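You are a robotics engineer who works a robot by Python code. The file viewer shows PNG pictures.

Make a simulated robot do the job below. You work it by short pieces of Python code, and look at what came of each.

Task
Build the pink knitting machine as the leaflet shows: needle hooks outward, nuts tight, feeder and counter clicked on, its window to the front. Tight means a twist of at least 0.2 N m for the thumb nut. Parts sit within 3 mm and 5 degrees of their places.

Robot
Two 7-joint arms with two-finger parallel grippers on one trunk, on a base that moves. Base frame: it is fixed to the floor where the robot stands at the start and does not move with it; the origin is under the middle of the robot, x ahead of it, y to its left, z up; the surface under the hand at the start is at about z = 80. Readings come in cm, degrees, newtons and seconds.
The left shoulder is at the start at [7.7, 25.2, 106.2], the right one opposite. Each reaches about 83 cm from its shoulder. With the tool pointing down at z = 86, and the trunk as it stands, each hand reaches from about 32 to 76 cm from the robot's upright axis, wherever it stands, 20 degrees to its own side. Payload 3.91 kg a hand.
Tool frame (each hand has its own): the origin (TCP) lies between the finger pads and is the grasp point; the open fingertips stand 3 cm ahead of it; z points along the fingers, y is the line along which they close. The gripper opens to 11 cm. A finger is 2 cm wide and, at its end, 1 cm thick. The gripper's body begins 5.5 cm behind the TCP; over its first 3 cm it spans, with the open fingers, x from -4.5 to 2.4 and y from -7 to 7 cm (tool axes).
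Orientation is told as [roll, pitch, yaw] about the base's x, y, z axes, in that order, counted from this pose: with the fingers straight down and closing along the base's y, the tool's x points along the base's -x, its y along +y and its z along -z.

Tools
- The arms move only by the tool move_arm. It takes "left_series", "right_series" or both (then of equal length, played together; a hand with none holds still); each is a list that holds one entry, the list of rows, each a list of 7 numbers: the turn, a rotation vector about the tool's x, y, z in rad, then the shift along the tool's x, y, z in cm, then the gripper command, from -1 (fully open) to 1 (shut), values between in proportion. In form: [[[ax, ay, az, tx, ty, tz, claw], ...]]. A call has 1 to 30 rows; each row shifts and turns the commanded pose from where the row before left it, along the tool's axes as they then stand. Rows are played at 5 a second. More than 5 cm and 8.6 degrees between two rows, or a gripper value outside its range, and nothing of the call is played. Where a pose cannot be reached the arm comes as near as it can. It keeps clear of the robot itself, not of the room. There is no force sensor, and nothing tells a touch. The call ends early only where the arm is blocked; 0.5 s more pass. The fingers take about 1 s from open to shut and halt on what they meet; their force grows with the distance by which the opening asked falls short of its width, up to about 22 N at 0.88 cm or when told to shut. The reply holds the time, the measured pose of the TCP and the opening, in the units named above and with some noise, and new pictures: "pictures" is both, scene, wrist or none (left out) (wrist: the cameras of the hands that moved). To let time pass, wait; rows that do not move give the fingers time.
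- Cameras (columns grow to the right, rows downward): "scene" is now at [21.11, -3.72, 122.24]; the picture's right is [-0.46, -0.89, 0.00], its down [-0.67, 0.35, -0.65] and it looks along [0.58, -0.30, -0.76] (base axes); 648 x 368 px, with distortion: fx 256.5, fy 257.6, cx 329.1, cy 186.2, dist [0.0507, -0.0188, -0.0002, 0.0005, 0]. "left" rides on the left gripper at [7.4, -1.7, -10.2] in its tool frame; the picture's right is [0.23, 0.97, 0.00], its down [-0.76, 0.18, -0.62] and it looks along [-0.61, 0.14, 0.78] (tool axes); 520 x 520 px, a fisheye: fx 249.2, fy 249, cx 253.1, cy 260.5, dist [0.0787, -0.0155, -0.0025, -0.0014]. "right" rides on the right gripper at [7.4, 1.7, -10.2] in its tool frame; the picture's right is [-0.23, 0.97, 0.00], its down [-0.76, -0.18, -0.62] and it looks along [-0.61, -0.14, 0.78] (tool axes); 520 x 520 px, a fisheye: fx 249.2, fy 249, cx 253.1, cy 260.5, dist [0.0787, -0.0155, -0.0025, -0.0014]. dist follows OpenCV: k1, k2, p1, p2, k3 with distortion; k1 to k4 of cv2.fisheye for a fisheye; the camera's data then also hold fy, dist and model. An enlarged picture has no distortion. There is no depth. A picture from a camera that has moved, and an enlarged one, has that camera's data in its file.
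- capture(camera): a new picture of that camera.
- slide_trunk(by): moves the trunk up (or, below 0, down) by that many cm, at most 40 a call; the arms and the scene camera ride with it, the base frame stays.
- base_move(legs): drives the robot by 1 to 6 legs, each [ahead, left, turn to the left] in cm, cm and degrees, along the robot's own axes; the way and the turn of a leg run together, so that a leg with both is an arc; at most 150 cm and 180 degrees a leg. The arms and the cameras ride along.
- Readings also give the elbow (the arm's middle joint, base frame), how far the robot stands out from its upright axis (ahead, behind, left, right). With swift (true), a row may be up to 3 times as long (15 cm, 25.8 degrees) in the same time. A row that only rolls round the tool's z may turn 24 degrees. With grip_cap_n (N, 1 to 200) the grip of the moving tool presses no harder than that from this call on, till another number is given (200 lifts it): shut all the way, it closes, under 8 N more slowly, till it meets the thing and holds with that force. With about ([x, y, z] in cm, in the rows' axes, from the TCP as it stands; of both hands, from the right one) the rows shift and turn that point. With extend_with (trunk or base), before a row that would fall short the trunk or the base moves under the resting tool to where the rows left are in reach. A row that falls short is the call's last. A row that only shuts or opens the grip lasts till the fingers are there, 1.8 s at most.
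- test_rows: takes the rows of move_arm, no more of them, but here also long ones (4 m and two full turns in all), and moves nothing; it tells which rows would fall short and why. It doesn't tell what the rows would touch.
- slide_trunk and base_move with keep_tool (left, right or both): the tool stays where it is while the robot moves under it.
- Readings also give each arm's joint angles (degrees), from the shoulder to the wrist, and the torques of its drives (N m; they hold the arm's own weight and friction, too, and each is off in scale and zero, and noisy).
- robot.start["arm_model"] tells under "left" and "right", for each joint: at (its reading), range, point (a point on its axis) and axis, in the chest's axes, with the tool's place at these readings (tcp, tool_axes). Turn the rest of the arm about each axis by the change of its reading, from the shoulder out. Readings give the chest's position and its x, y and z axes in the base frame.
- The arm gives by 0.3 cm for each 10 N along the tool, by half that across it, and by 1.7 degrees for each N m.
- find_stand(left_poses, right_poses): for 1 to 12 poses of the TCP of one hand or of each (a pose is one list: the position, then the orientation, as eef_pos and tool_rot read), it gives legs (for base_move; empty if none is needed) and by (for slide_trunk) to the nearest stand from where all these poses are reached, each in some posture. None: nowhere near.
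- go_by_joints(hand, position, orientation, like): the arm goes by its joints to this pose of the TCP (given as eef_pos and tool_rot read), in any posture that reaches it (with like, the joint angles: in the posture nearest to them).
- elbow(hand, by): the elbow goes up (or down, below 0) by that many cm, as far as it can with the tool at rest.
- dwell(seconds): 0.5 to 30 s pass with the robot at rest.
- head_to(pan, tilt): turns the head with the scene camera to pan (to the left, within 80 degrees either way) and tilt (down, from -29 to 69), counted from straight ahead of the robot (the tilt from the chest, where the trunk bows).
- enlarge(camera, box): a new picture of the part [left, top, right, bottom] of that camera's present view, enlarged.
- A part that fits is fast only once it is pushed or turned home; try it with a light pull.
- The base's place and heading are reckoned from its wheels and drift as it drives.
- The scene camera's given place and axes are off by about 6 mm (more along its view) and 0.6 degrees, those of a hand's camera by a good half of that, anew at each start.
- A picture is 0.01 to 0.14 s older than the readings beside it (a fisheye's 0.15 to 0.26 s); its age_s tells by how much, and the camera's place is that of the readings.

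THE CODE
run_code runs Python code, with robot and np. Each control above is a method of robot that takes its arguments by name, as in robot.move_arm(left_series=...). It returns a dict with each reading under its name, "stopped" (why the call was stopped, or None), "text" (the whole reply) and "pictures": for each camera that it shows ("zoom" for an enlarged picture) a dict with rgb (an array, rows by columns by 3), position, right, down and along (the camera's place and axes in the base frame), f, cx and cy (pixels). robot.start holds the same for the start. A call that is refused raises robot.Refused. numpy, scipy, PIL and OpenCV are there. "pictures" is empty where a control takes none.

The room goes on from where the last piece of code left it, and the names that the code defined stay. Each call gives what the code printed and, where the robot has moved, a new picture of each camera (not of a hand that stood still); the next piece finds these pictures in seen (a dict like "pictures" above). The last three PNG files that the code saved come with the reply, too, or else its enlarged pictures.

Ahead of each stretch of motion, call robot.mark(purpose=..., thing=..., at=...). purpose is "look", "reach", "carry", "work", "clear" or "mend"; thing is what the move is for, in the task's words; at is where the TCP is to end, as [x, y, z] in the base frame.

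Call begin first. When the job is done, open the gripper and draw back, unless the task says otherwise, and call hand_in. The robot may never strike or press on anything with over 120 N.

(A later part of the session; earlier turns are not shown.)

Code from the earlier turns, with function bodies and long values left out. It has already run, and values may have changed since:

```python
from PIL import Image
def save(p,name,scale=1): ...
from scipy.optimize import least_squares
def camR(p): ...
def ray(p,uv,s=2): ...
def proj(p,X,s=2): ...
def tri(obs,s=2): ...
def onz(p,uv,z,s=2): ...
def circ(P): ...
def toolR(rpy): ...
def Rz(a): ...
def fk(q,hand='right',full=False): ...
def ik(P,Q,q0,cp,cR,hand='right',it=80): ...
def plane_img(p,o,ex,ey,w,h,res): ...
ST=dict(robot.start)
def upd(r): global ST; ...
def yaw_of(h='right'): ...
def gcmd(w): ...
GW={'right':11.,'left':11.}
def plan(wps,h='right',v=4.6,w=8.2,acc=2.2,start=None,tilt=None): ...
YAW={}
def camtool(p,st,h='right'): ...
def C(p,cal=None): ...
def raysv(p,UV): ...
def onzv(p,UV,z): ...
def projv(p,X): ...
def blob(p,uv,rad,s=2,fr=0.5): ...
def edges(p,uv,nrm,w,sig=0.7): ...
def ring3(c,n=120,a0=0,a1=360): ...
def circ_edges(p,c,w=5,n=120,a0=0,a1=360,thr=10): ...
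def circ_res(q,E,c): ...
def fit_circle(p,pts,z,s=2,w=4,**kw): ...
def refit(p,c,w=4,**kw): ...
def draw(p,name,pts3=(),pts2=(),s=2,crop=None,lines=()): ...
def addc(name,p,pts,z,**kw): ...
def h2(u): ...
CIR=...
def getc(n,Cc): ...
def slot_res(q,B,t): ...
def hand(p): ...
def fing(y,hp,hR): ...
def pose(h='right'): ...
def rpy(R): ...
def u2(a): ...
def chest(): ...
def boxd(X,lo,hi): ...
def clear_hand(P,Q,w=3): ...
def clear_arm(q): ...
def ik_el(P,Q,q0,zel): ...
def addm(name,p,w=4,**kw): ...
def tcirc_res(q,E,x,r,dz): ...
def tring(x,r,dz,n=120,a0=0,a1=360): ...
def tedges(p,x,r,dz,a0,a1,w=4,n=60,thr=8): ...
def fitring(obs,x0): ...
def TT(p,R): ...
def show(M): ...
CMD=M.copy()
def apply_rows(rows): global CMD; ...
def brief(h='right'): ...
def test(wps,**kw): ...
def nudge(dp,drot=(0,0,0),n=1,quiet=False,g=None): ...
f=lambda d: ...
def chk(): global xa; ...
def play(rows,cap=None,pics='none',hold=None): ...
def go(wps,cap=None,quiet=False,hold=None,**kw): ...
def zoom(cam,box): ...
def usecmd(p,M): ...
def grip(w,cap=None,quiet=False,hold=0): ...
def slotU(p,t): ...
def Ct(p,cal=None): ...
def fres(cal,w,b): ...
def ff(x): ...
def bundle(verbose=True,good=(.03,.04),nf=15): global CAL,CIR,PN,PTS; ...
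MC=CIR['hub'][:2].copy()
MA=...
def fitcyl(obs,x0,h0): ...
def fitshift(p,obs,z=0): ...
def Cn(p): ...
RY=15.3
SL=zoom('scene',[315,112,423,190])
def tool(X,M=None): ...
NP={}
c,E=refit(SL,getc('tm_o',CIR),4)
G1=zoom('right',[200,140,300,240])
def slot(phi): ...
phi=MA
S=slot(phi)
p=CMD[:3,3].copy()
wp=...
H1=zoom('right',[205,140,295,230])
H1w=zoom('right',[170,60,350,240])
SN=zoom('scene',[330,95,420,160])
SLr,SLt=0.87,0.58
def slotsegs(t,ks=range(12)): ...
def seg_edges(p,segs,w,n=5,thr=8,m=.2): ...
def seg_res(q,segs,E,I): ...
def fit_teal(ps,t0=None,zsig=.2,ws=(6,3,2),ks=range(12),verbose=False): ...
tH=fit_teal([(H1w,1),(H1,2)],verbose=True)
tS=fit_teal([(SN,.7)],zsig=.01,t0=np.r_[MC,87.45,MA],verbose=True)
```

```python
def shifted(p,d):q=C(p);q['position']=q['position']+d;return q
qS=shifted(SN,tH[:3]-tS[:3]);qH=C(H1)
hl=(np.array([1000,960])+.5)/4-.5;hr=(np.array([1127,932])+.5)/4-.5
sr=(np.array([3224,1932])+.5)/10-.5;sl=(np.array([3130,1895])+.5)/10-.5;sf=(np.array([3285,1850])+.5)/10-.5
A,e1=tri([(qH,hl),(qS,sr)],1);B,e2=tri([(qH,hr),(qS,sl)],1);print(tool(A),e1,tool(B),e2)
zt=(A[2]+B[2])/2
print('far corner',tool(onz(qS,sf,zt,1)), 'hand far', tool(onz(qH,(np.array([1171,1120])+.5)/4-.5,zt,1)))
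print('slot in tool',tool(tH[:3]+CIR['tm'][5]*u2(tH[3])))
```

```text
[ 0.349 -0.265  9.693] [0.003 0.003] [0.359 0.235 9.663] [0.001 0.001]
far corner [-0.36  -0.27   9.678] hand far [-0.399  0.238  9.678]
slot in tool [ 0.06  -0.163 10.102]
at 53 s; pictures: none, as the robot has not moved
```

```python
NL,NW=0.78,0.50
def needle_segs(x,M,cam,ztop=3.6):
    ax=np.array([np.tan(np.radians(x[3])),np.tan(np.radians(x[4])),-1.]);L=x[2]-ztop
    cs=[np.array([x[0]+i*NL/2,x[1]+j*NW/2,x[2]]) for i,j in((1,-1),(1,1),(-1,1),(-1,-1))];ns=[(1,0),(0,1),(-1,0),(0,-1)]
    c=tool(cam,M);vis=[(c-cs[i])[:2]@ns[i]>0 for i in range(4)];S=[]
    for i in range(4):
        if vis[i]:S.append((cs[i],cs[(i+1)%4]))
        if vis[i]!=vis[i-1]:
            for a,b in((0,.25),(.25,.6),(.6,1)):S.append((cs[i]+ax*L*a,cs[i]+ax*L*b))
    return [(M[:3,:3]@a+M[:3,3],M[:3,:3]@b+M[:3,3]) for a,b in S]
def fit_needle(views,M,x0,zs=.15):
    x=np.array(x0,float)
    for w in (1,.5,.3):
        ob=[]
        for p,d,w0 in views:
            q=shifted(p,d);pp=dict(p);sg=needle_segs(x,M,q['position'],3.6 if p['cam']=='scene' else 6.2)
            E,I=seg_edges(p,[(a-d,b-d) for a,b in sg],max(1.75,w0*w),n=7,thr=8,m=.15);ob.append((p,q,E,I))
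        def f(x):
            R=[[(x[2]-x0[2])/zs*.4,x[3]/1.*.4,x[4]/.5*.4]]
            for p,q,E,I in ob:R.append(seg_res(q,needle_segs(x,M,q['position'],3.6 if p['cam']=='scene' else 6.2),E,I)*(1 if p['cam']=='scene' else .7))
            return np.concatenate(R)
        s=least_squares(f,x,loss='cauchy',f_scale=.5);x=s.x
    return x,ob,s
def boxfor(cam,X,half):
    p=robot.capture(camera=cam)['pictures'][cam];p['cam']=cam
    if cam=='right':usecmd(p,CMD)
    u=proj(C(p),X,1)[0];return [u[0]-half[0],u[1]-half[1],u[0]+half[0],u[1]+half[1]]
XN=np.array([-.03,-.015,9.68,0,0])
def measure(phi,pics=True,useS=True):
    global tH,tS,Hn,Hw,Sn,xN
    Hn=zoom('right',[205,140,295,230]);Hw=zoom('right',boxfor('right',CIR['tm'][:3],(75,75)))
    Sn=zoom('scene',[322,107,430,169])
    tH=fit_teal([(Hw,1.5),(Hn,2)],ws=(7,3,2),verbose=True);tS=fit_teal([(Sn,.7)],zsig=.01,verbose=True)
    V=[(Hn,np.zeros(3),10)]+([(Sn,tH[:3]-tS[:3],3.5)] if useS else [])
    xN,ob,s=fit_needle(V,CMD,XN)
    a=tH[3]+30*np.round((phi-tH[3])/30);sl=tool(tH[:3]+CIR['tm'][5]*u2(a));d=sl-xN[:3]
    dy=(a-YAW['right']+90)%180-90
    print('needle',xN,'med',round(np.median(abs(s.fun)),2),'slot-tip (tool)',d,'dyaw',round(dy,2))
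    if pics:
        ims=[]
        for (p,q,E,I),(_,dd,_),sc_,hw in zip(ob,V,(4,10),(300,300)):
            sg=needle_segs(xN,CMD,q['position']);c=projv(q,CMD[:3,:3]@xN[:3]+CMD[:3,3])[0]*sc_
            tt=tH if p['cam']=='right' else tS
            draw(p,'t.png',s=sc_,lines=[np.array(s_)-dd for s_ in sg]+[np.array(s_) for s_ in slotsegs(tt)],pts2=[E],crop=tuple(int(v) for v in(c[0]-hw,c[1]-hw,c[0]+hw,c[1]+hw)))
            ims.append(np.array(Image.open('t.png').resize((500,500))))
        import os;os.remove('t.png');Image.fromarray(np.hstack(ims)).save('a.png')
    return d,dy
d,dy=measure(phi)
```

```text
teal [ 79.62  -23.52   87.398   3.094] med 0.24 inl 458
teal [ 79.703 -23.431  87.456   3.167] med 0.12 inl 367
needle [-0.019 -0.005  9.652  0.77   0.156] med 0.29 slot-tip (tool) [ 0.078 -0.158  0.449] dyaw -0.26
at 53 s; pictures: a.png
```

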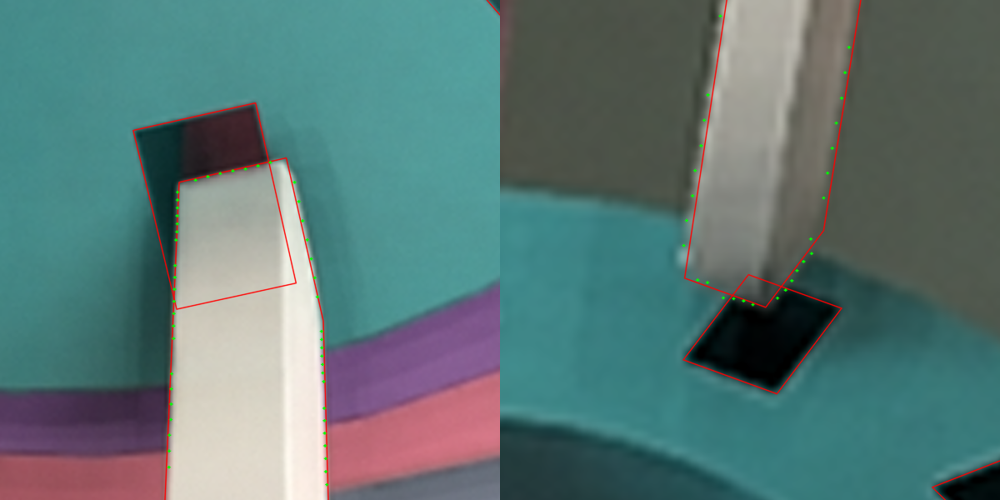

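```python
def tnudge(d,dyaw=0,n=1,**k):nudge(CMD[:3,:3]@np.array(d,float),(0,0,dyaw),n=n,**k)
C0=CMD.copy()
tnudge([d[0],d[1],d[2]-.15],dy)
d,dy=measure(phi)
```

```text
t 53.6 pos [ 83.471 -23.301  97.273] rpy [ 0.06 -0.03  2.82] err [0.182 0.015 0.072] [ 0.06 -0.03 -0.28] w 0.44 q [123.4, 42.6, -117.8, 59.6, 107.7, -77.3, 71.7] elz 122.29 tq [17.38, -3.18, 6.27, -1.62, -0.03, -0.03, 0.03] 
teal [ 79.585 -23.591  87.358   3.432] med 0.24 inl 464
teal [ 79.701 -23.424  87.455   3.18 ] med 0.12 inl 369
needle [-0.032 -0.007  9.69   0.707  0.146] med 0.22 slot-tip (tool) [ 0.052 -0.046  0.153] dyaw 0.34
at 54 s; pictures: scene, right, a.png
```

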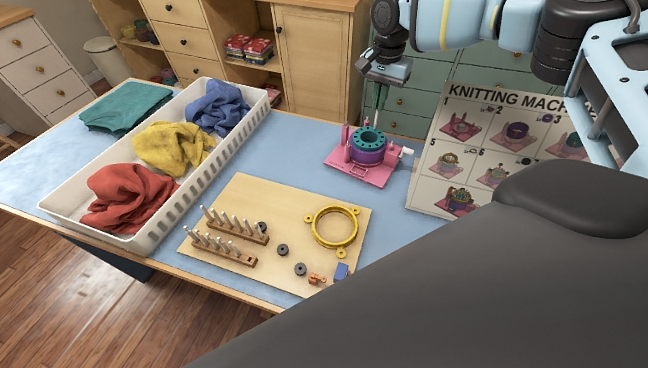

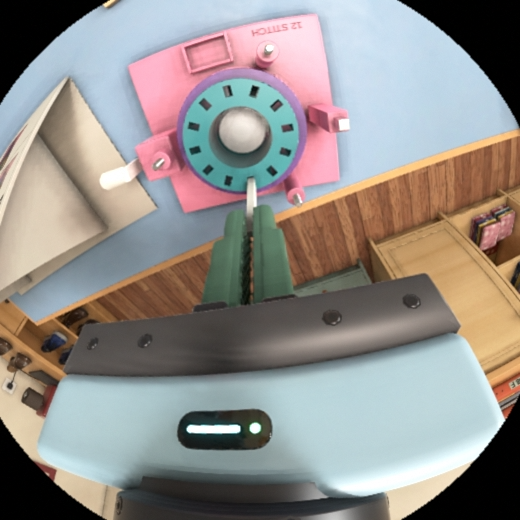

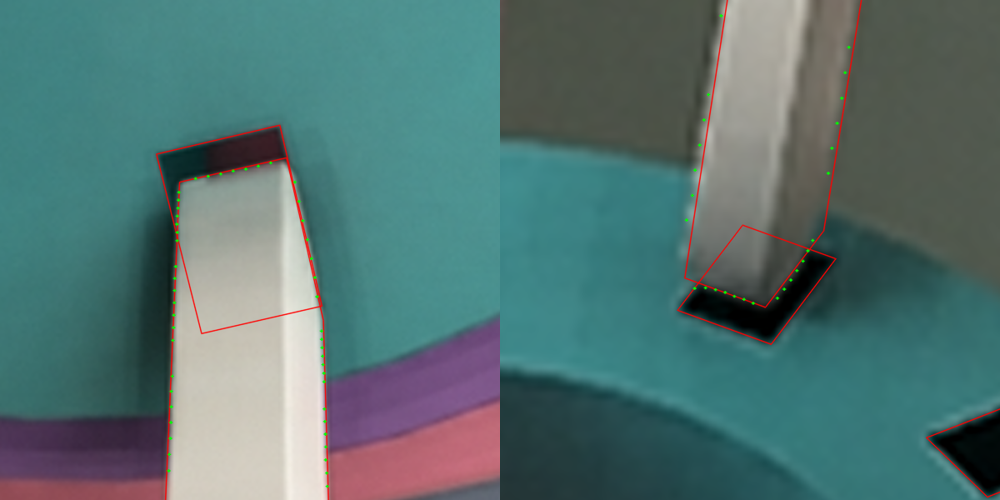

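```python
tnudge([d[0],d[1],0.05])
d,dy=measure(phi)
```

```text
t 54.3 pos [ 83.577 -23.366  97.101] rpy [0.06 0.05 2.86] err [ 0.338 -0.    -0.049] [ 0.06  0.05 -0.23] w 0.44 q [123.4, 42.8, -117.8, 60.0, 107.6, -77.2, 72.0] elz 122.05 tq [17.49, -2.27, 6.28, -1.38, -0.06, 0.03, 0.06] 
teal [ 79.649 -23.622  87.336   3.385] med 0.25 inl 449
teal [ 79.711 -23.445  87.453   3.157] med 0.13 inl 366
needle [-0.034 -0.007  9.688  0.446  0.107] med 0.21 slot-tip (tool) [-0.061 -0.038  0.126] dyaw 0.29
at 54 s; pictures: scene, a.png
```

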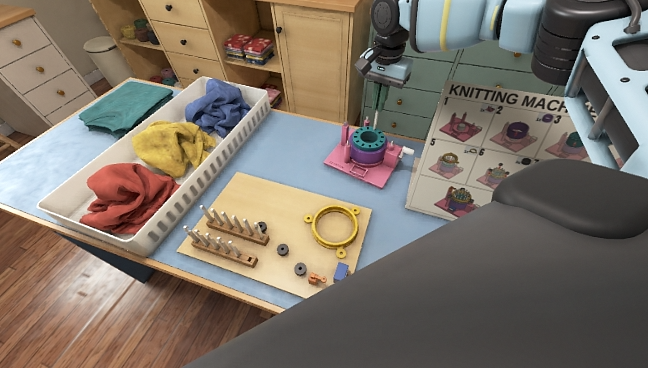

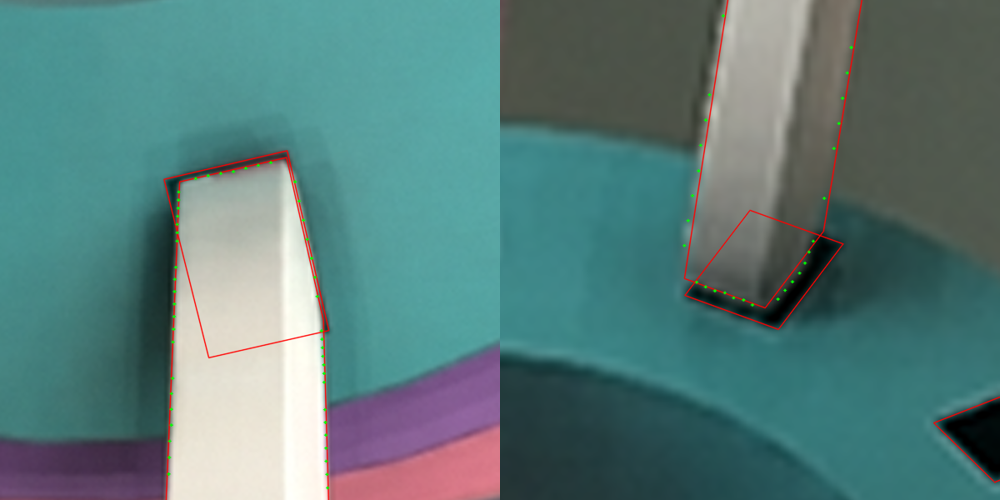

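```python
upd(robot.dwell(seconds=0.8));brief()
d,dy=measure(phi)
```

```text
t 55.1 pos [ 83.578 -23.365  97.112] rpy [0.06 0.05 2.87] err [ 0.338  0.001 -0.039] [ 0.06  0.05 -0.23] w 0.44 q [123.4, 42.8, -117.8, 60.0, 107.6, -77.2, 72.0] elz 122.05 tq [17.55, -2.63, 6.24, -1.53, -0.01, -0.04, 0.02] 
teal [ 79.657 -23.618  87.437   3.387] med 0.24 inl 459
teal [ 79.711 -23.444  87.453   3.158] med 0.13 inl 365
needle [-0.035 -0.005  9.701  0.459  0.07 ] med 0.19 slot-tip (tool) [-0.067 -0.035  0.013] dyaw 0.29
at 55 s; pictures: scene, a.png
```

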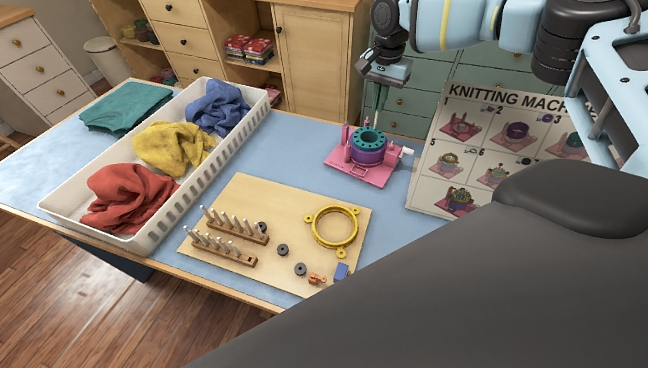

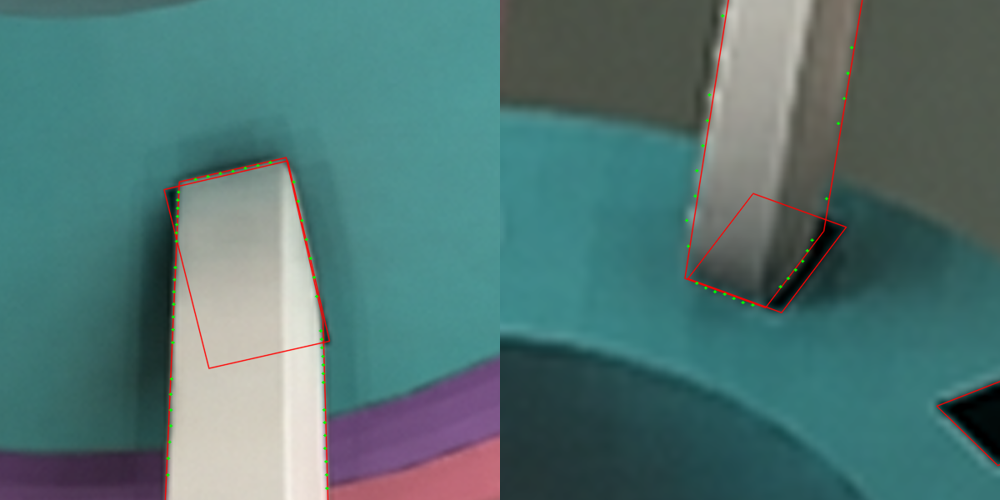

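```python
HOLD=4
tnudge([d[0]*.8,d[1]*.8,-0.05])
d,dy=measure(phi)
```

```text
t 56.2 pos [ 83.371 -23.528  97.074] rpy [0.11 0.02 2.79] err [ 0.076 -0.137 -0.126] [ 0.11  0.02 -0.31] w 0.44 q [123.5, 43.0, -117.8, 60.2, 107.5, -77.3, 71.9] elz 122.08 tq [17.5, -3.26, 6.12, -1.42, 0.0, -0.01, 0.02] 
teal [ 79.654 -23.554  87.386   3.389] med 0.24 inl 449
teal [ 79.71  -23.442  87.453   3.172] med 0.13 inl 367
needle [-0.02  -0.     9.658  0.078 -0.008] med 0.15 slot-tip (tool) [-0.029  0.053  0.157] dyaw 0.29
at 56 s; pictures: scene, a.png
```

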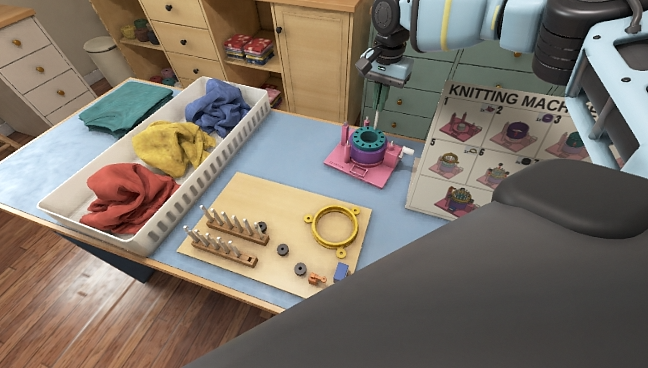

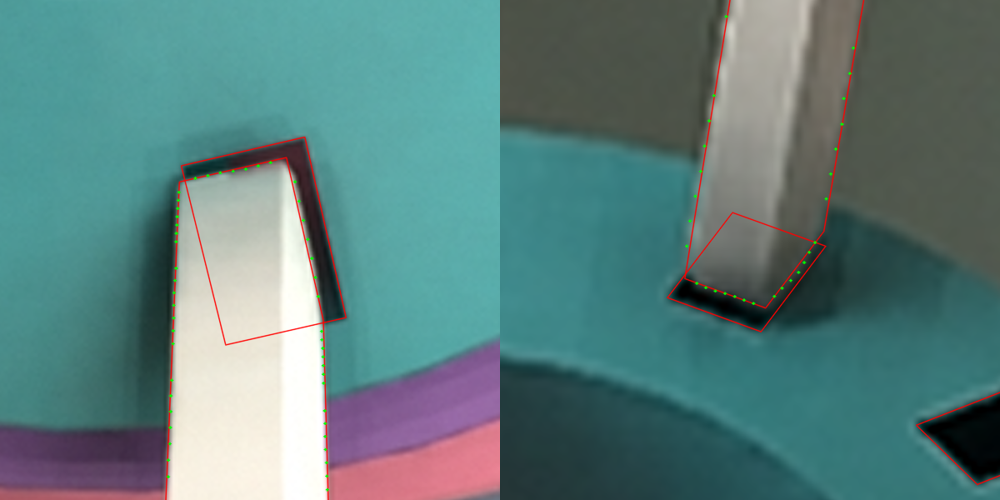

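```python
def trows(steps):return [[0,0,0,*map(float,s_),gcmd(GW['right'])] for s_ in steps]
play(trows([(-.02,.04,.06),(0,0,.12),(0,0,.14),(0,0,.14)]),hold=3);brief()
d,dy=measure(phi)
```

```text
t 57.7 pos [ 83.491 -23.499  96.684] rpy [ 0.15 -0.14  2.93] err [ 0.179 -0.149 -0.057] [ 0.16 -0.13 -0.16] w 0.44 q [122.8, 42.8, -117.7, 60.0, 107.3, -76.7, 71.9] elz 122.03 tq [17.82, -2.07, 6.16, -1.26, 0.03, -0.06, 0.03] 
teal [ 79.625 -23.576  87.521   3.35 ] med 0.25 inl 435
teal [ 79.678 -23.444  87.451   3.154] med 0.12 inl 359
needle [-0.025 -0.002  9.28   0.275  0.084] med 0.18 slot-tip (tool) [ 0.027 -0.008 -0.061] dyaw 0.26
at 58 s; pictures: scene, right, a.png
```

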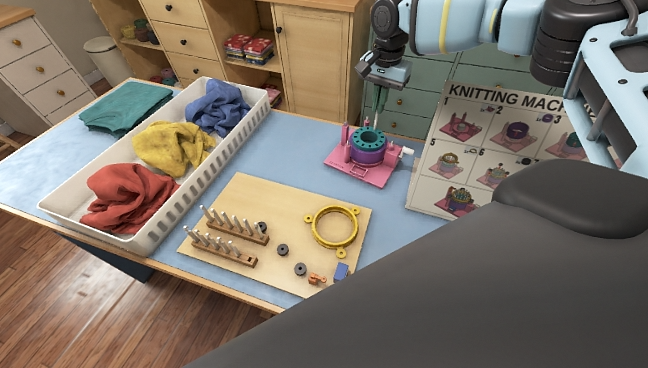

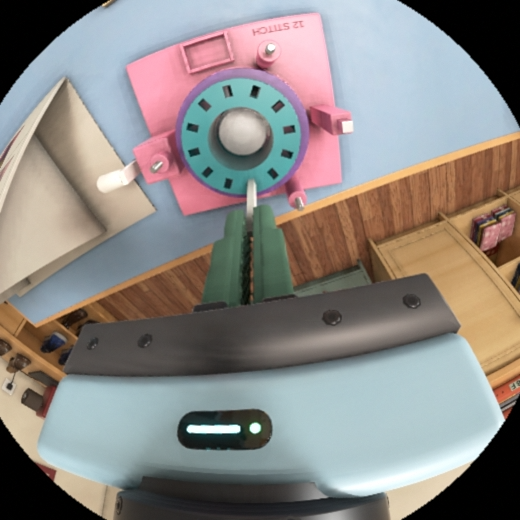

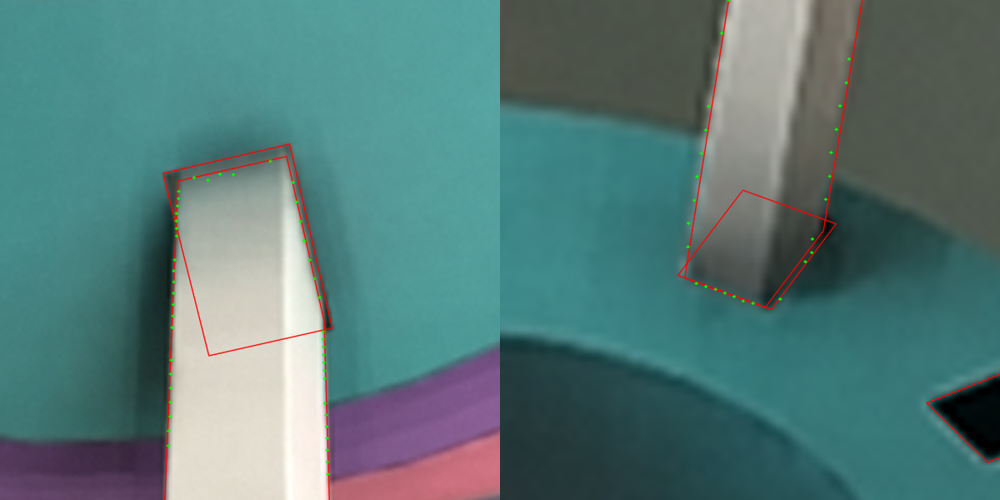

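```python
go([dict(dp=[0,0,-2.1],yaw=YAW['right'],v=.7)],hold=2)
SO1=zoom('scene',[322,95,430,169]);save(SO1,'a.png',2)
robot.mark(purpose='clear',thing='needle 1',at=list(CMD[:3,3]+[0,0,4]))
grip(1.2,hold=2)
SO2=zoom('scene',[322,95,430,169]);save(SO2,'b.png',2)
save(zoom('right',[205,140,295,230]),'c.png',1.5)
```

```text
t 59.0 pos [ 83.395 -23.532  94.703] rpy [ 0.11 -0.05  2.89] err [ 0.082 -0.183  0.062] [ 0.12 -0.04 -0.21] w 0.44 q [122.6, 43.5, -117.3, 61.0, 106.5, -75.6, 72.5] elz 120.34 tq [17.26, -2.61, 6.19, -1.48, 0.01, -0.01, 0.02] 
t 60.0 pos [ 83.395 -23.533  94.703] rpy [ 0.11 -0.05  2.88] err [ 0.082 -0.184  0.062] [ 0.11 -0.04 -0.21] w 1.23 q [122.6, 43.5, -117.3, 61.0, 106.5, -75.6, 72.5] elz 120.34 tq [17.58, -2.1, 6.22, -1.51, -0.01, -0.01, 0.02]
at 60 s; pictures: scene, right, a.png, b.png, c.png
```

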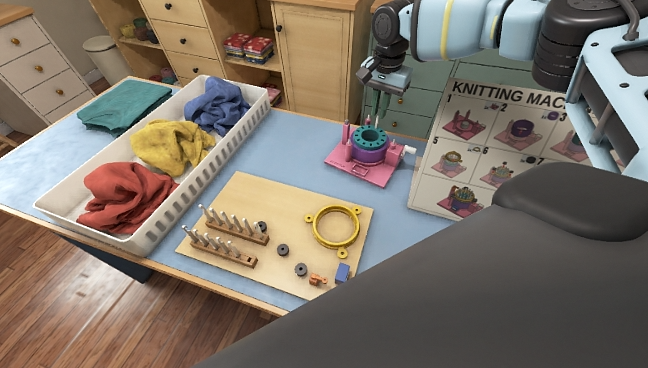

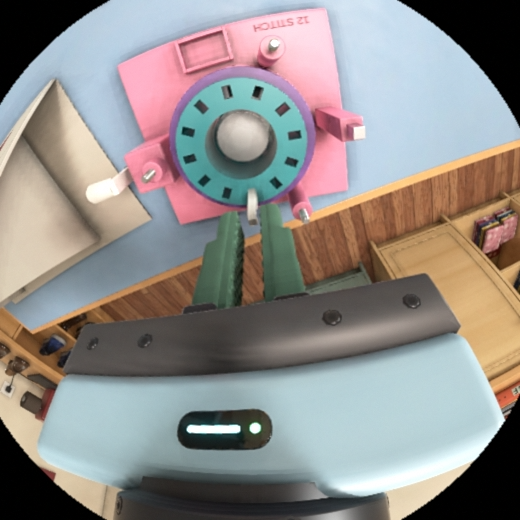

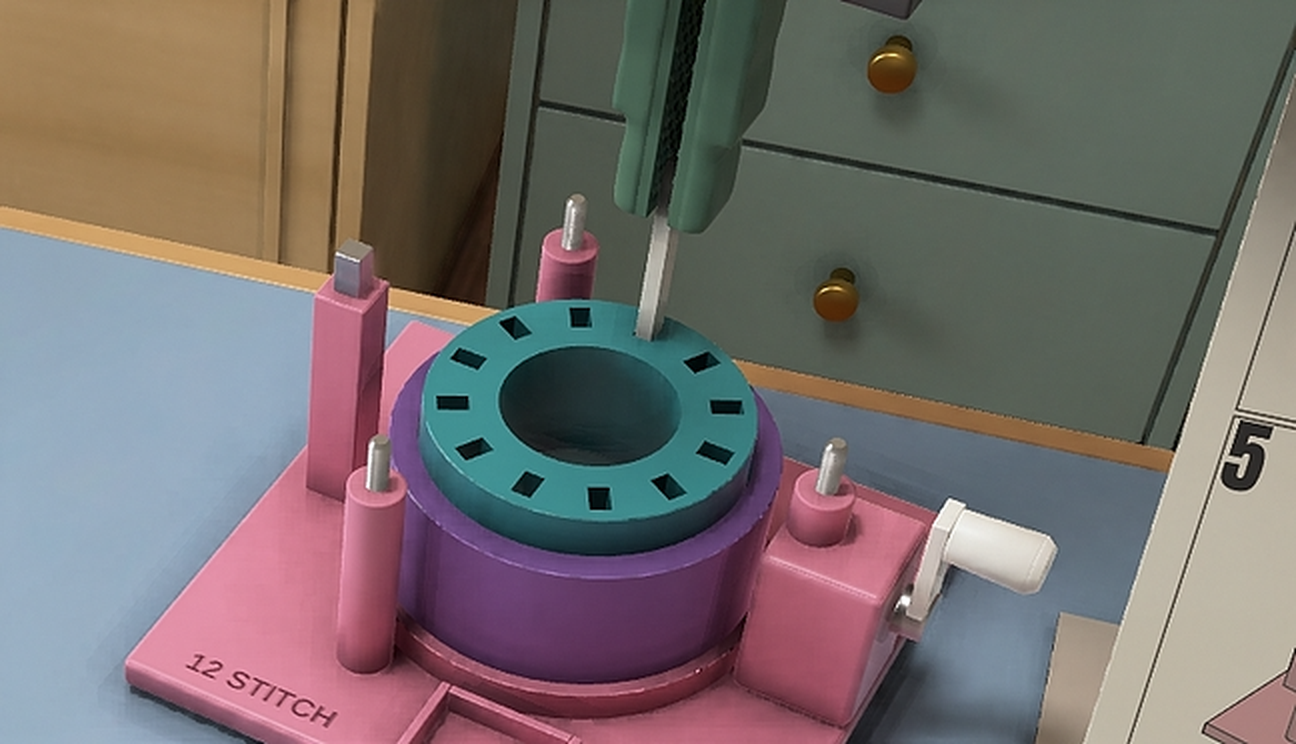

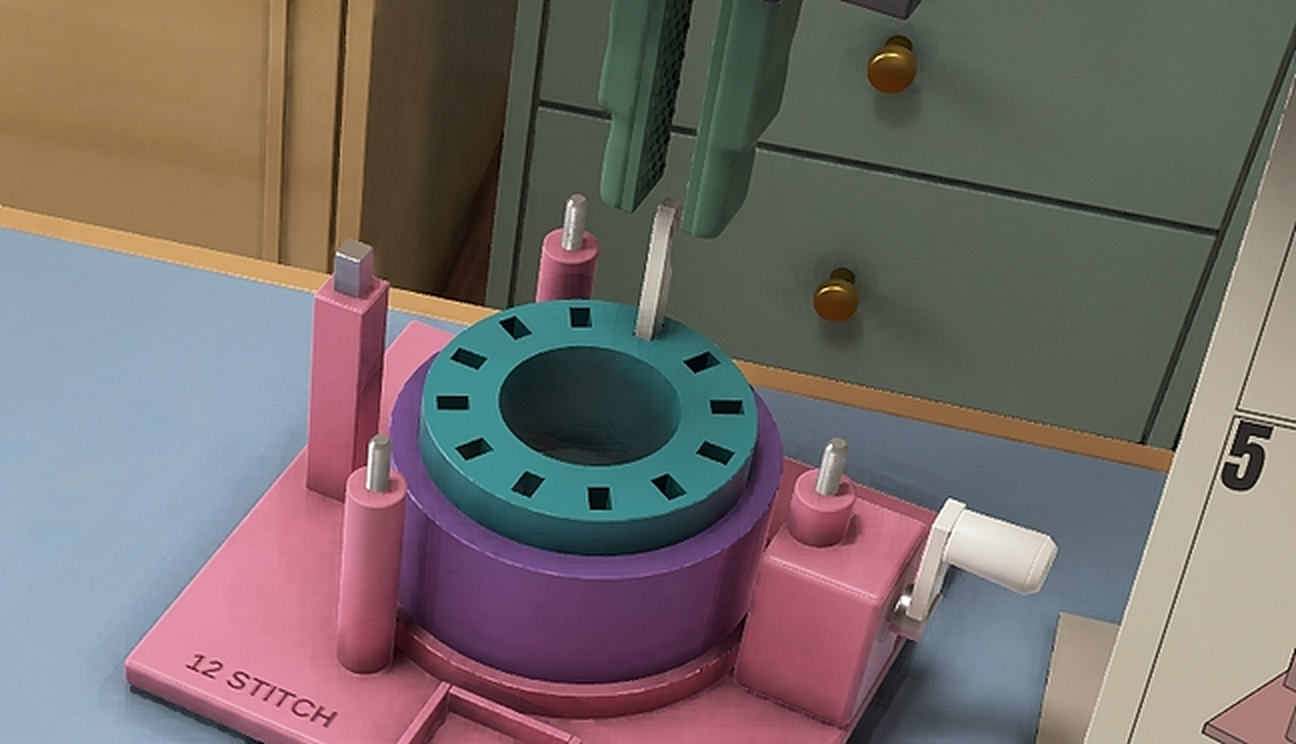

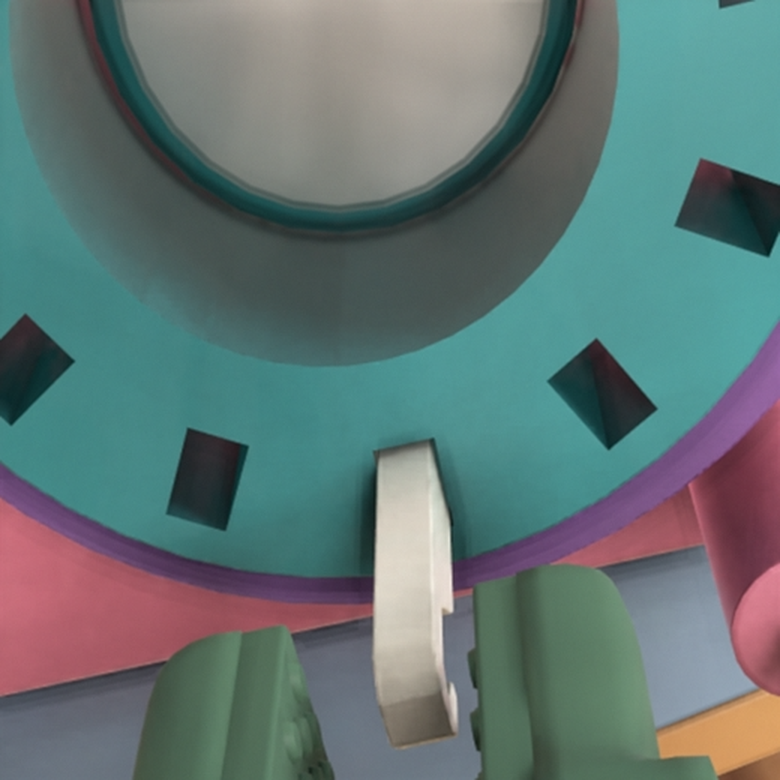

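```python
o,dd=ray(C(SO2),(667,205));S=slot(MA);t_=((S-o)[:2]@dd[:2])/(dd[:2]@dd[:2]);print('top',o+dd*t_)
HOLD=3
FILLED=[0];TA=np.array([79.63,-23.57,87.42,3.3]);NCOUNT=1
ZT=9.67
def yaw_for(key,k):
    a=TA[3]+30*k+(0 if key[0]=='n' else 180);return (a+100)%360-100
def fetch(key):
    global GP
    P=NP[key];p=CMD[:3,3].copy()
    robot.mark(purpose='reach',thing='needle %d'%(NCOUNT+1),at=[float(v) for v in P])
    go([dict(p=np.r_[p[:2],98.5],yaw=YAW['right'],b=2,v=3),dict(p=np.r_[P[:2],96.5],yaw=RY,g=1.7,b=2.5),dict(p=P,v=1.8)],hold=0,quiet=True)
    grip(0,hold=0,quiet=True);w=ST['right_grip_width'];print('grip',w)
    GP=zoom('right',[200,140,300,240])
    assert .35<w<.55
def carry(key,k):
    y=yaw_for(key,k);S=TA[:3]+CIR['tm'][5]*u2(TA[3]+30*k);R=toolR([0,0,y]);P=S-R@np.array([XN[0],XN[1],ZT+.35])
    robot.mark(purpose='carry',thing='needle %d'%(NCOUNT+1),at=[float(P[0]),float(P[1]),95.1])
    p=CMD[:3,3].copy()
    wp=[dict(p=p+[0,0,1.8],yaw=RY,v=1.3),dict(p=np.r_[p[:2],103],b=2.5),dict(p=np.r_[P[:2],103],yaw=y,b=1.5),dict(p=P,v=2)]
    rows,_=plan(wp,'right',start=(CMD[:3,3].copy(),CMD[:3,:3].copy()));t=robot.test_rows(right_series=[rows[:30]])['text']
    assert 'every row' in t,t
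    go(wp);print('leaflet clearance',round(clear_arm(ST['right_joint angles']),1),{k_:round(v,1) for k_,v in clear_hand(CMD[:3,3],CMD[:3,:3],.5).items()})
def measure(k,pics=True,useS=True,needle=True):
    global tH,tS,Hn,Hw,Sn,xN
    ks=[j for j in range(12) if j not in FILLED and j!=k%12]
    Hn=zoom('right',[205,140,295,230]);Hw=zoom('right',boxfor('right',CIR['tm'][:3],(78,78)))
    Sn=zoom('scene',[322,107,430,169])
    tH=fit_teal([(Hw,1.5),(Hn,2)],t0=TA,ws=(8,4,2),ks=ks or [k],verbose=True);tS=fit_teal([(Sn,.7)],t0=np.r_[79.69,-23.44,87.45,TA[3]],zsig=.01,ks=ks or [k],verbose=True)
    V=[(Hn,np.zeros(3),10)]+([(Sn,tH[:3]-tS[:3],3.5)] if useS else [])
    if needle: xN,ob,s=fit_needle(V,CMD,np.r_[XN[:2],ZT,0,0],zs=.08)
    a=tH[3]+30*k;sl=tool(tH[:3]+CIR['tm'][5]*u2(a));d=sl-xN[:3]
    dy=(a-YAW['right']+90)%180-90
    print('needle',xN,'slot-tip (tool)',d,'dyaw',round(dy,2))
    if pics:
        ims=[]
        for i,((p,dd,_),sc_,hw) in enumerate(zip(V,(4,10),(300,300))):
            q=shifted(p,dd);sg=needle_segs(xN,CMD,q['position']);c=projv(q,CMD[:3,:3]@xN[:3]+CMD[:3,3])[0]*sc_
            tt=tH if p['cam']=='right' else tS
            draw(p,'t.png',s=sc_,lines=[np.array(s_)-dd for s_ in sg]+[np.array(s_) for s_ in slotsegs(tt)],pts2=[ob[i][2]] if needle else [],crop=tuple(max(0,int(v)) for v in(c[0]-hw,c[1]-hw,c[0]+hw,c[1]+hw)))
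            ims.append(np.array(Image.open('t.png').resize((500,500))))
        import os;os.remove('t.png');Image.fromarray(np.hstack(ims)).save(pics if isinstance(pics,str) else 'a.png')
    return d,dy
fetch('n1');carry('n1',1);K=1
d,dy=measure(K)
```

```text
top [ 83.359 -23.158  91.547]
grip 0.44
t 68.6 pos [ 82.959 -21.592  97.318] rpy [-0.35  0.02 33.26] err [ 0.275 -0.046 -0.122] [-0.31 -0.18 -0.04] w 0.44 q [119.5, 40.8, -109.0, 56.3, 102.4, -81.5, 42.0] elz 120.08 tq [18.42, -2.21, 6.04, -1.04, 0.01, -0.05, 0.04] 
leaflet clearance 6.3 {'body': np.float64(9.0), 'carr': np.float64(12.8), 'cam': np.float64(13.4)}
teal [ 79.546 -23.365  87.578   2.492] med 0.26 inl 402
teal [ 79.657 -23.408  87.451   2.561] med 0.12 inl 325
needle [-0.221  0.013 10.006  4.348  0.842] slot-tip (tool) [ 0.149  0.138 -0.144] dyaw -0.81
at 69 s; pictures: scene, right, a.png
```

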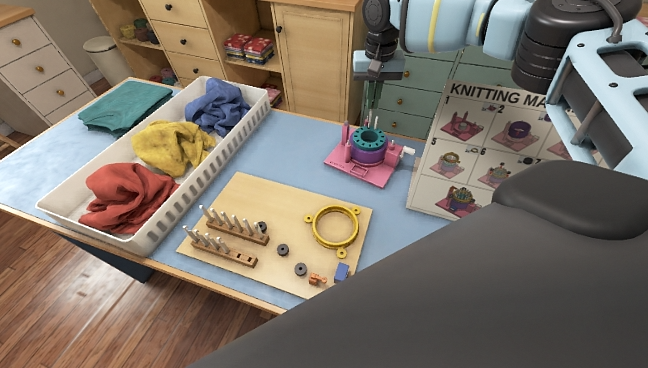

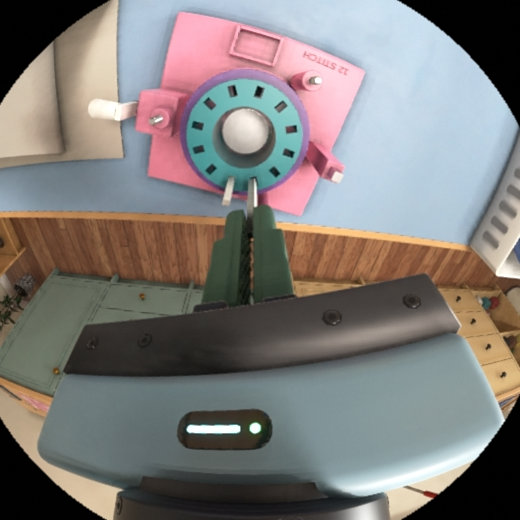

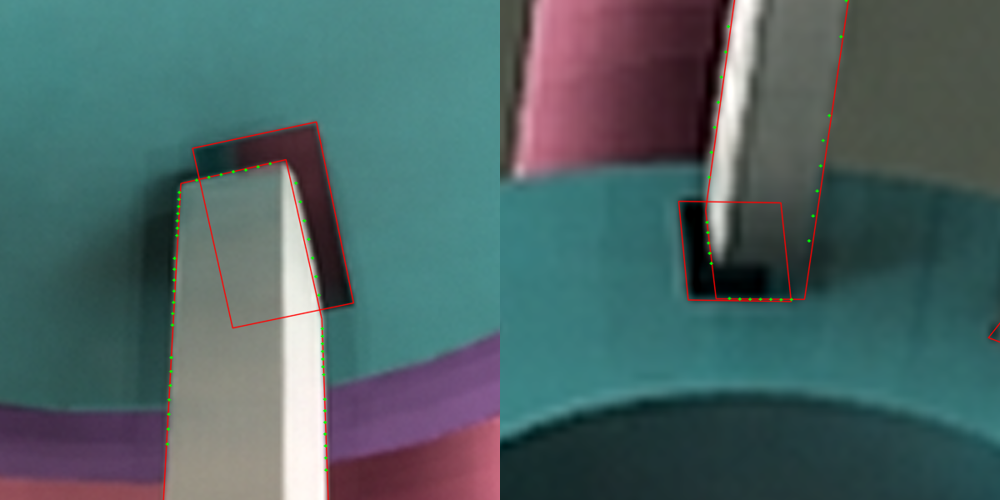

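```python
def fit_needle(views,M,x0,zs=.08):
    x=np.array(x0,float)
    for it,(w,vs) in enumerate(((1,views[:1]),(.4,views[:1]),(.25,views))):
        ob=[]
        for p,d,w0 in vs:
            q=shifted(p,d);sg=needle_segs(x,M,q['position'],3.6 if p['cam']=='scene' else 6.2)
            E,I=seg_edges(p,[(a-d,b-d) for a,b in sg],max(1.75,w0*w),n=7,thr=8,m=.15);ob.append((p,q,E,I))
        def f(x):
            R=[[(x[2]-x0[2])/(zs if it==2 else .002)*.5,x[3]/.3*.5,x[4]/.15*.5]]
            for p,q,E,I in ob:
                r=seg_res(q,needle_segs(x,M,q['position'],3.6 if p['cam']=='scene' else 6.2),E,I)*(1 if p['cam']=='scene' else .7)
                R.append(np.sign(r)*.5*np.sqrt(np.log1p((r/.5)**2)))
            return np.concatenate(R)
        s=least_squares(f,x);x=s.x
    return x,ob,s
d,dy=measure(K)
```

```text
teal [ 79.546 -23.364  87.578   2.491] med 0.25 inl 402
teal [ 79.657 -23.408  87.451   2.558] med 0.11 inl 323
needle [-0.101  0.038  9.669  0.258 -0.06 ] slot-tip (tool) [0.028 0.112 0.193] dyaw -0.81
at 69 s; pictures: a.png
```

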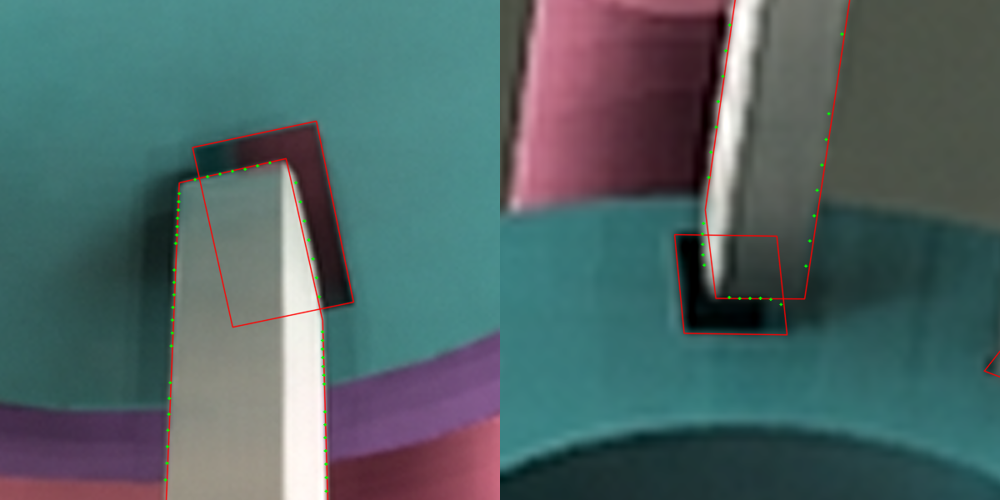

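```python
def enter(k,d,dy,depth=.36):
    rest=d[2]+depth
    rows=trows([(d[0],d[1],max(0,d[2]-.25)),(0,0,0)]);rows[0][2]=-np.radians(dy)
    rest-=rows[0][5];n=max(3,int(np.ceil(rest/.16)))
    YAW['right']+=dy
    play(rows+trows([(0,0,rest/n)]*n),hold=3);brief()
    return measure(k,pics='b.png',needle=False)
def finish(k,depth=None):
    global NCOUNT,TA
    nb=any(j%12 in FILLED for j in(k-1,k+1))
    z=tH[2]+ZT-(2.25 if nb else 3.6)
    go([dict(p=np.r_[CMD[:2,3],z],yaw=YAW['right'],v=1.0)],hold=0,quiet=True)
    robot.mark(purpose='clear',thing='needle %d'%(NCOUNT+1),at=[float(v) for v in CMD[:3,3]+[0,0,3.5]])
    grip(1.1,quiet=True);FILLED.append(k%12);NCOUNT+=1;TA=tH.copy();brief()
d,dy=enter(K,d,dy)
```

```text
t 70.5 pos [ 82.815 -21.427  96.806] rpy [-0.12  0.14 32.49] err [ 0.216  0.041 -0.081] [-0.17  0.05 -0.  ] w 0.44 q [122.3, 40.6, -113.0, 57.2, 105.2, -80.0, 42.9] elz 120.38 tq [18.21, -2.92, 6.31, -1.25, 0.08, -0.01, 0.02] 
teal [ 79.592 -23.438  87.471   2.831] med 0.24 inl 410
teal [ 79.662 -23.395  87.45    2.895] med 0.11 inl 325
needle [-0.101  0.038  9.669  0.258 -0.06 ] slot-tip (tool) [ 0.001 -0.063 -0.254] dyaw 0.34
at 71 s; pictures: scene, right, b.png
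```

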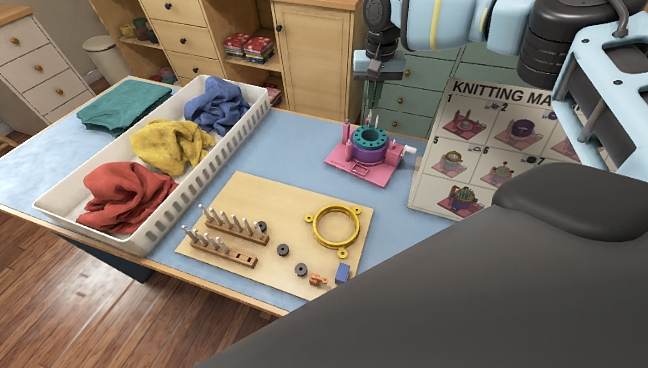

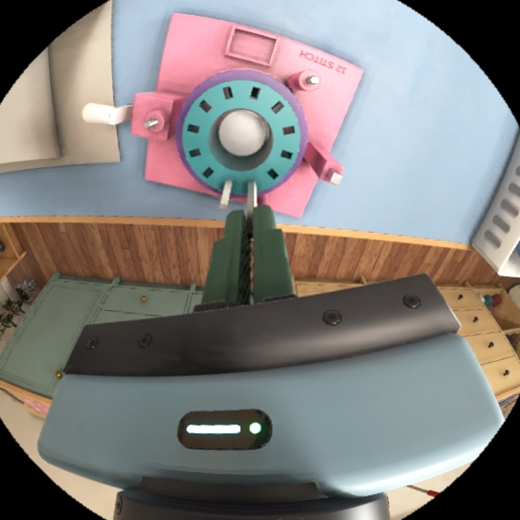

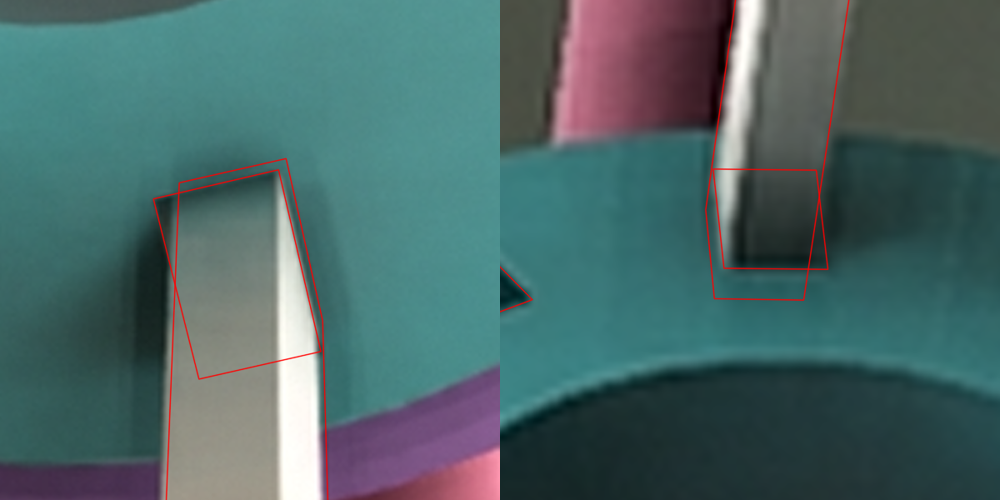

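```python
def finish(k,d):
    global NCOUNT,TA
    nb=any(j%12 in FILLED for j in(k-1,k+1))
    z=tH[2]+ZT-(2.3 if nb else 3.6)
    c=CMD[:3,3]+CMD[:3,:3]@np.array([d[0]*.5,d[1]*.5,.4])
    go([dict(p=c,yaw=YAW['right'],v=.6),dict(p=np.r_[c[:2],z],v=1.0)],hold=0,quiet=True)
    robot.mark(purpose='clear',thing='needle %d'%(NCOUNT+1),at=[float(v) for v in CMD[:3,3]+[0,0,3.5]])
    grip(1.1,quiet=True);FILLED.append(k%12);NCOUNT+=1;TA=tH.copy();brief()
def cycle(key,k):
    global d,dy,K
    K=k;fetch(key);carry(key,k);d,dy=measure(k)
    assert np.hypot(*d[:2])<.45 and .05<d[2]<.75 and abs(dy)<2.5 and abs(xN[2]-ZT)<.2,'look first'
    d,dy=enter(k,d,dy)
    assert d[2]<-.16,'not in'
    finish(k,d)
finish(K,d)
cycle('n2',2)
save(zoom('scene',[322,95,430,169]),'c.png',1.5)
```

```text
t 72.1 pos [ 82.775 -21.409  94.859] rpy [ 0.01  0.23 32.55] err [0.16  0.085 0.017] [-0.12  0.2   0.05] w 1.13 q [120.0, 40.5, -112.6, 56.8, 104.6, -78.1, 42.8] elz 119.25 tq [17.98, -0.81, 6.13, -1.2, -0.04, 0.01, 0.07] 
grip 0.44
t 80.3 pos [ 81.256 -20.096  97.524] rpy [-0.22  0.09 62.82] err [0.004 0.075 0.033] [-0.18 -0.15 -0.01] w 0.41 q [119.1, 39.6, -106.5, 57.4, 100.8, -82.5, 15.2] elz 119.89 tq [18.44, -1.24, 6.31, -0.83, -0.01, -0.09, 0.04] 
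leaflet clearance 7.0 {'body': np.float64(11.9), 'carr': np.float64(14.1), 'cam': np.float64(10.9)}
teal [ 79.672 -23.331  87.372   3.233] med 0.22 inl 350
teal [ 79.655 -23.382  87.45    3.221] med 0.11 inl 295
needle [-0.12   0.049  9.595  0.712 -0.196] slot-tip (tool) [-0.042 -0.061  0.525] dyaw 0.4
t 82.2 pos [ 81.248 -20.028  96.485] rpy [-0.15  0.07 63.28] err [-0.077  0.134 -0.122] [-0.13 -0.1   0.04] w 0.41 q [118.0, 39.3, -106.3, 56.8, 100.5, -81.7, 14.4] elz 119.83 tq [18.41, -0.41, 6.26, -0.91, 0.0, -0.05, 0.03] 
teal [ 79.67  -23.374  87.457   3.151] med 0.24 inl 344
teal [ 79.655 -23.378  87.45    3.234] med 0.11 inl 293
needle [-0.12   0.049  9.595  0.712 -0.196] slot-tip (tool) [ 0.039 -0.024 -0.445] dyaw -0.08
t 84.0 pos [ 81.401 -20.266  94.742] rpy [-0.17  0.02 63.23] err [ 0.074 -0.081 -0.085] [-0.1  -0.14 -0.  ] w 1.14 q [116.1, 39.4, -106.0, 56.6, 99.9, -80.1, 14.3] elz 118.42 tq [18.46, -1.01, 6.11, -1.08, -0.02, -0.08, 0.02]
at 84 s; pictures: scene, right, a.png, b.png, c.png
```

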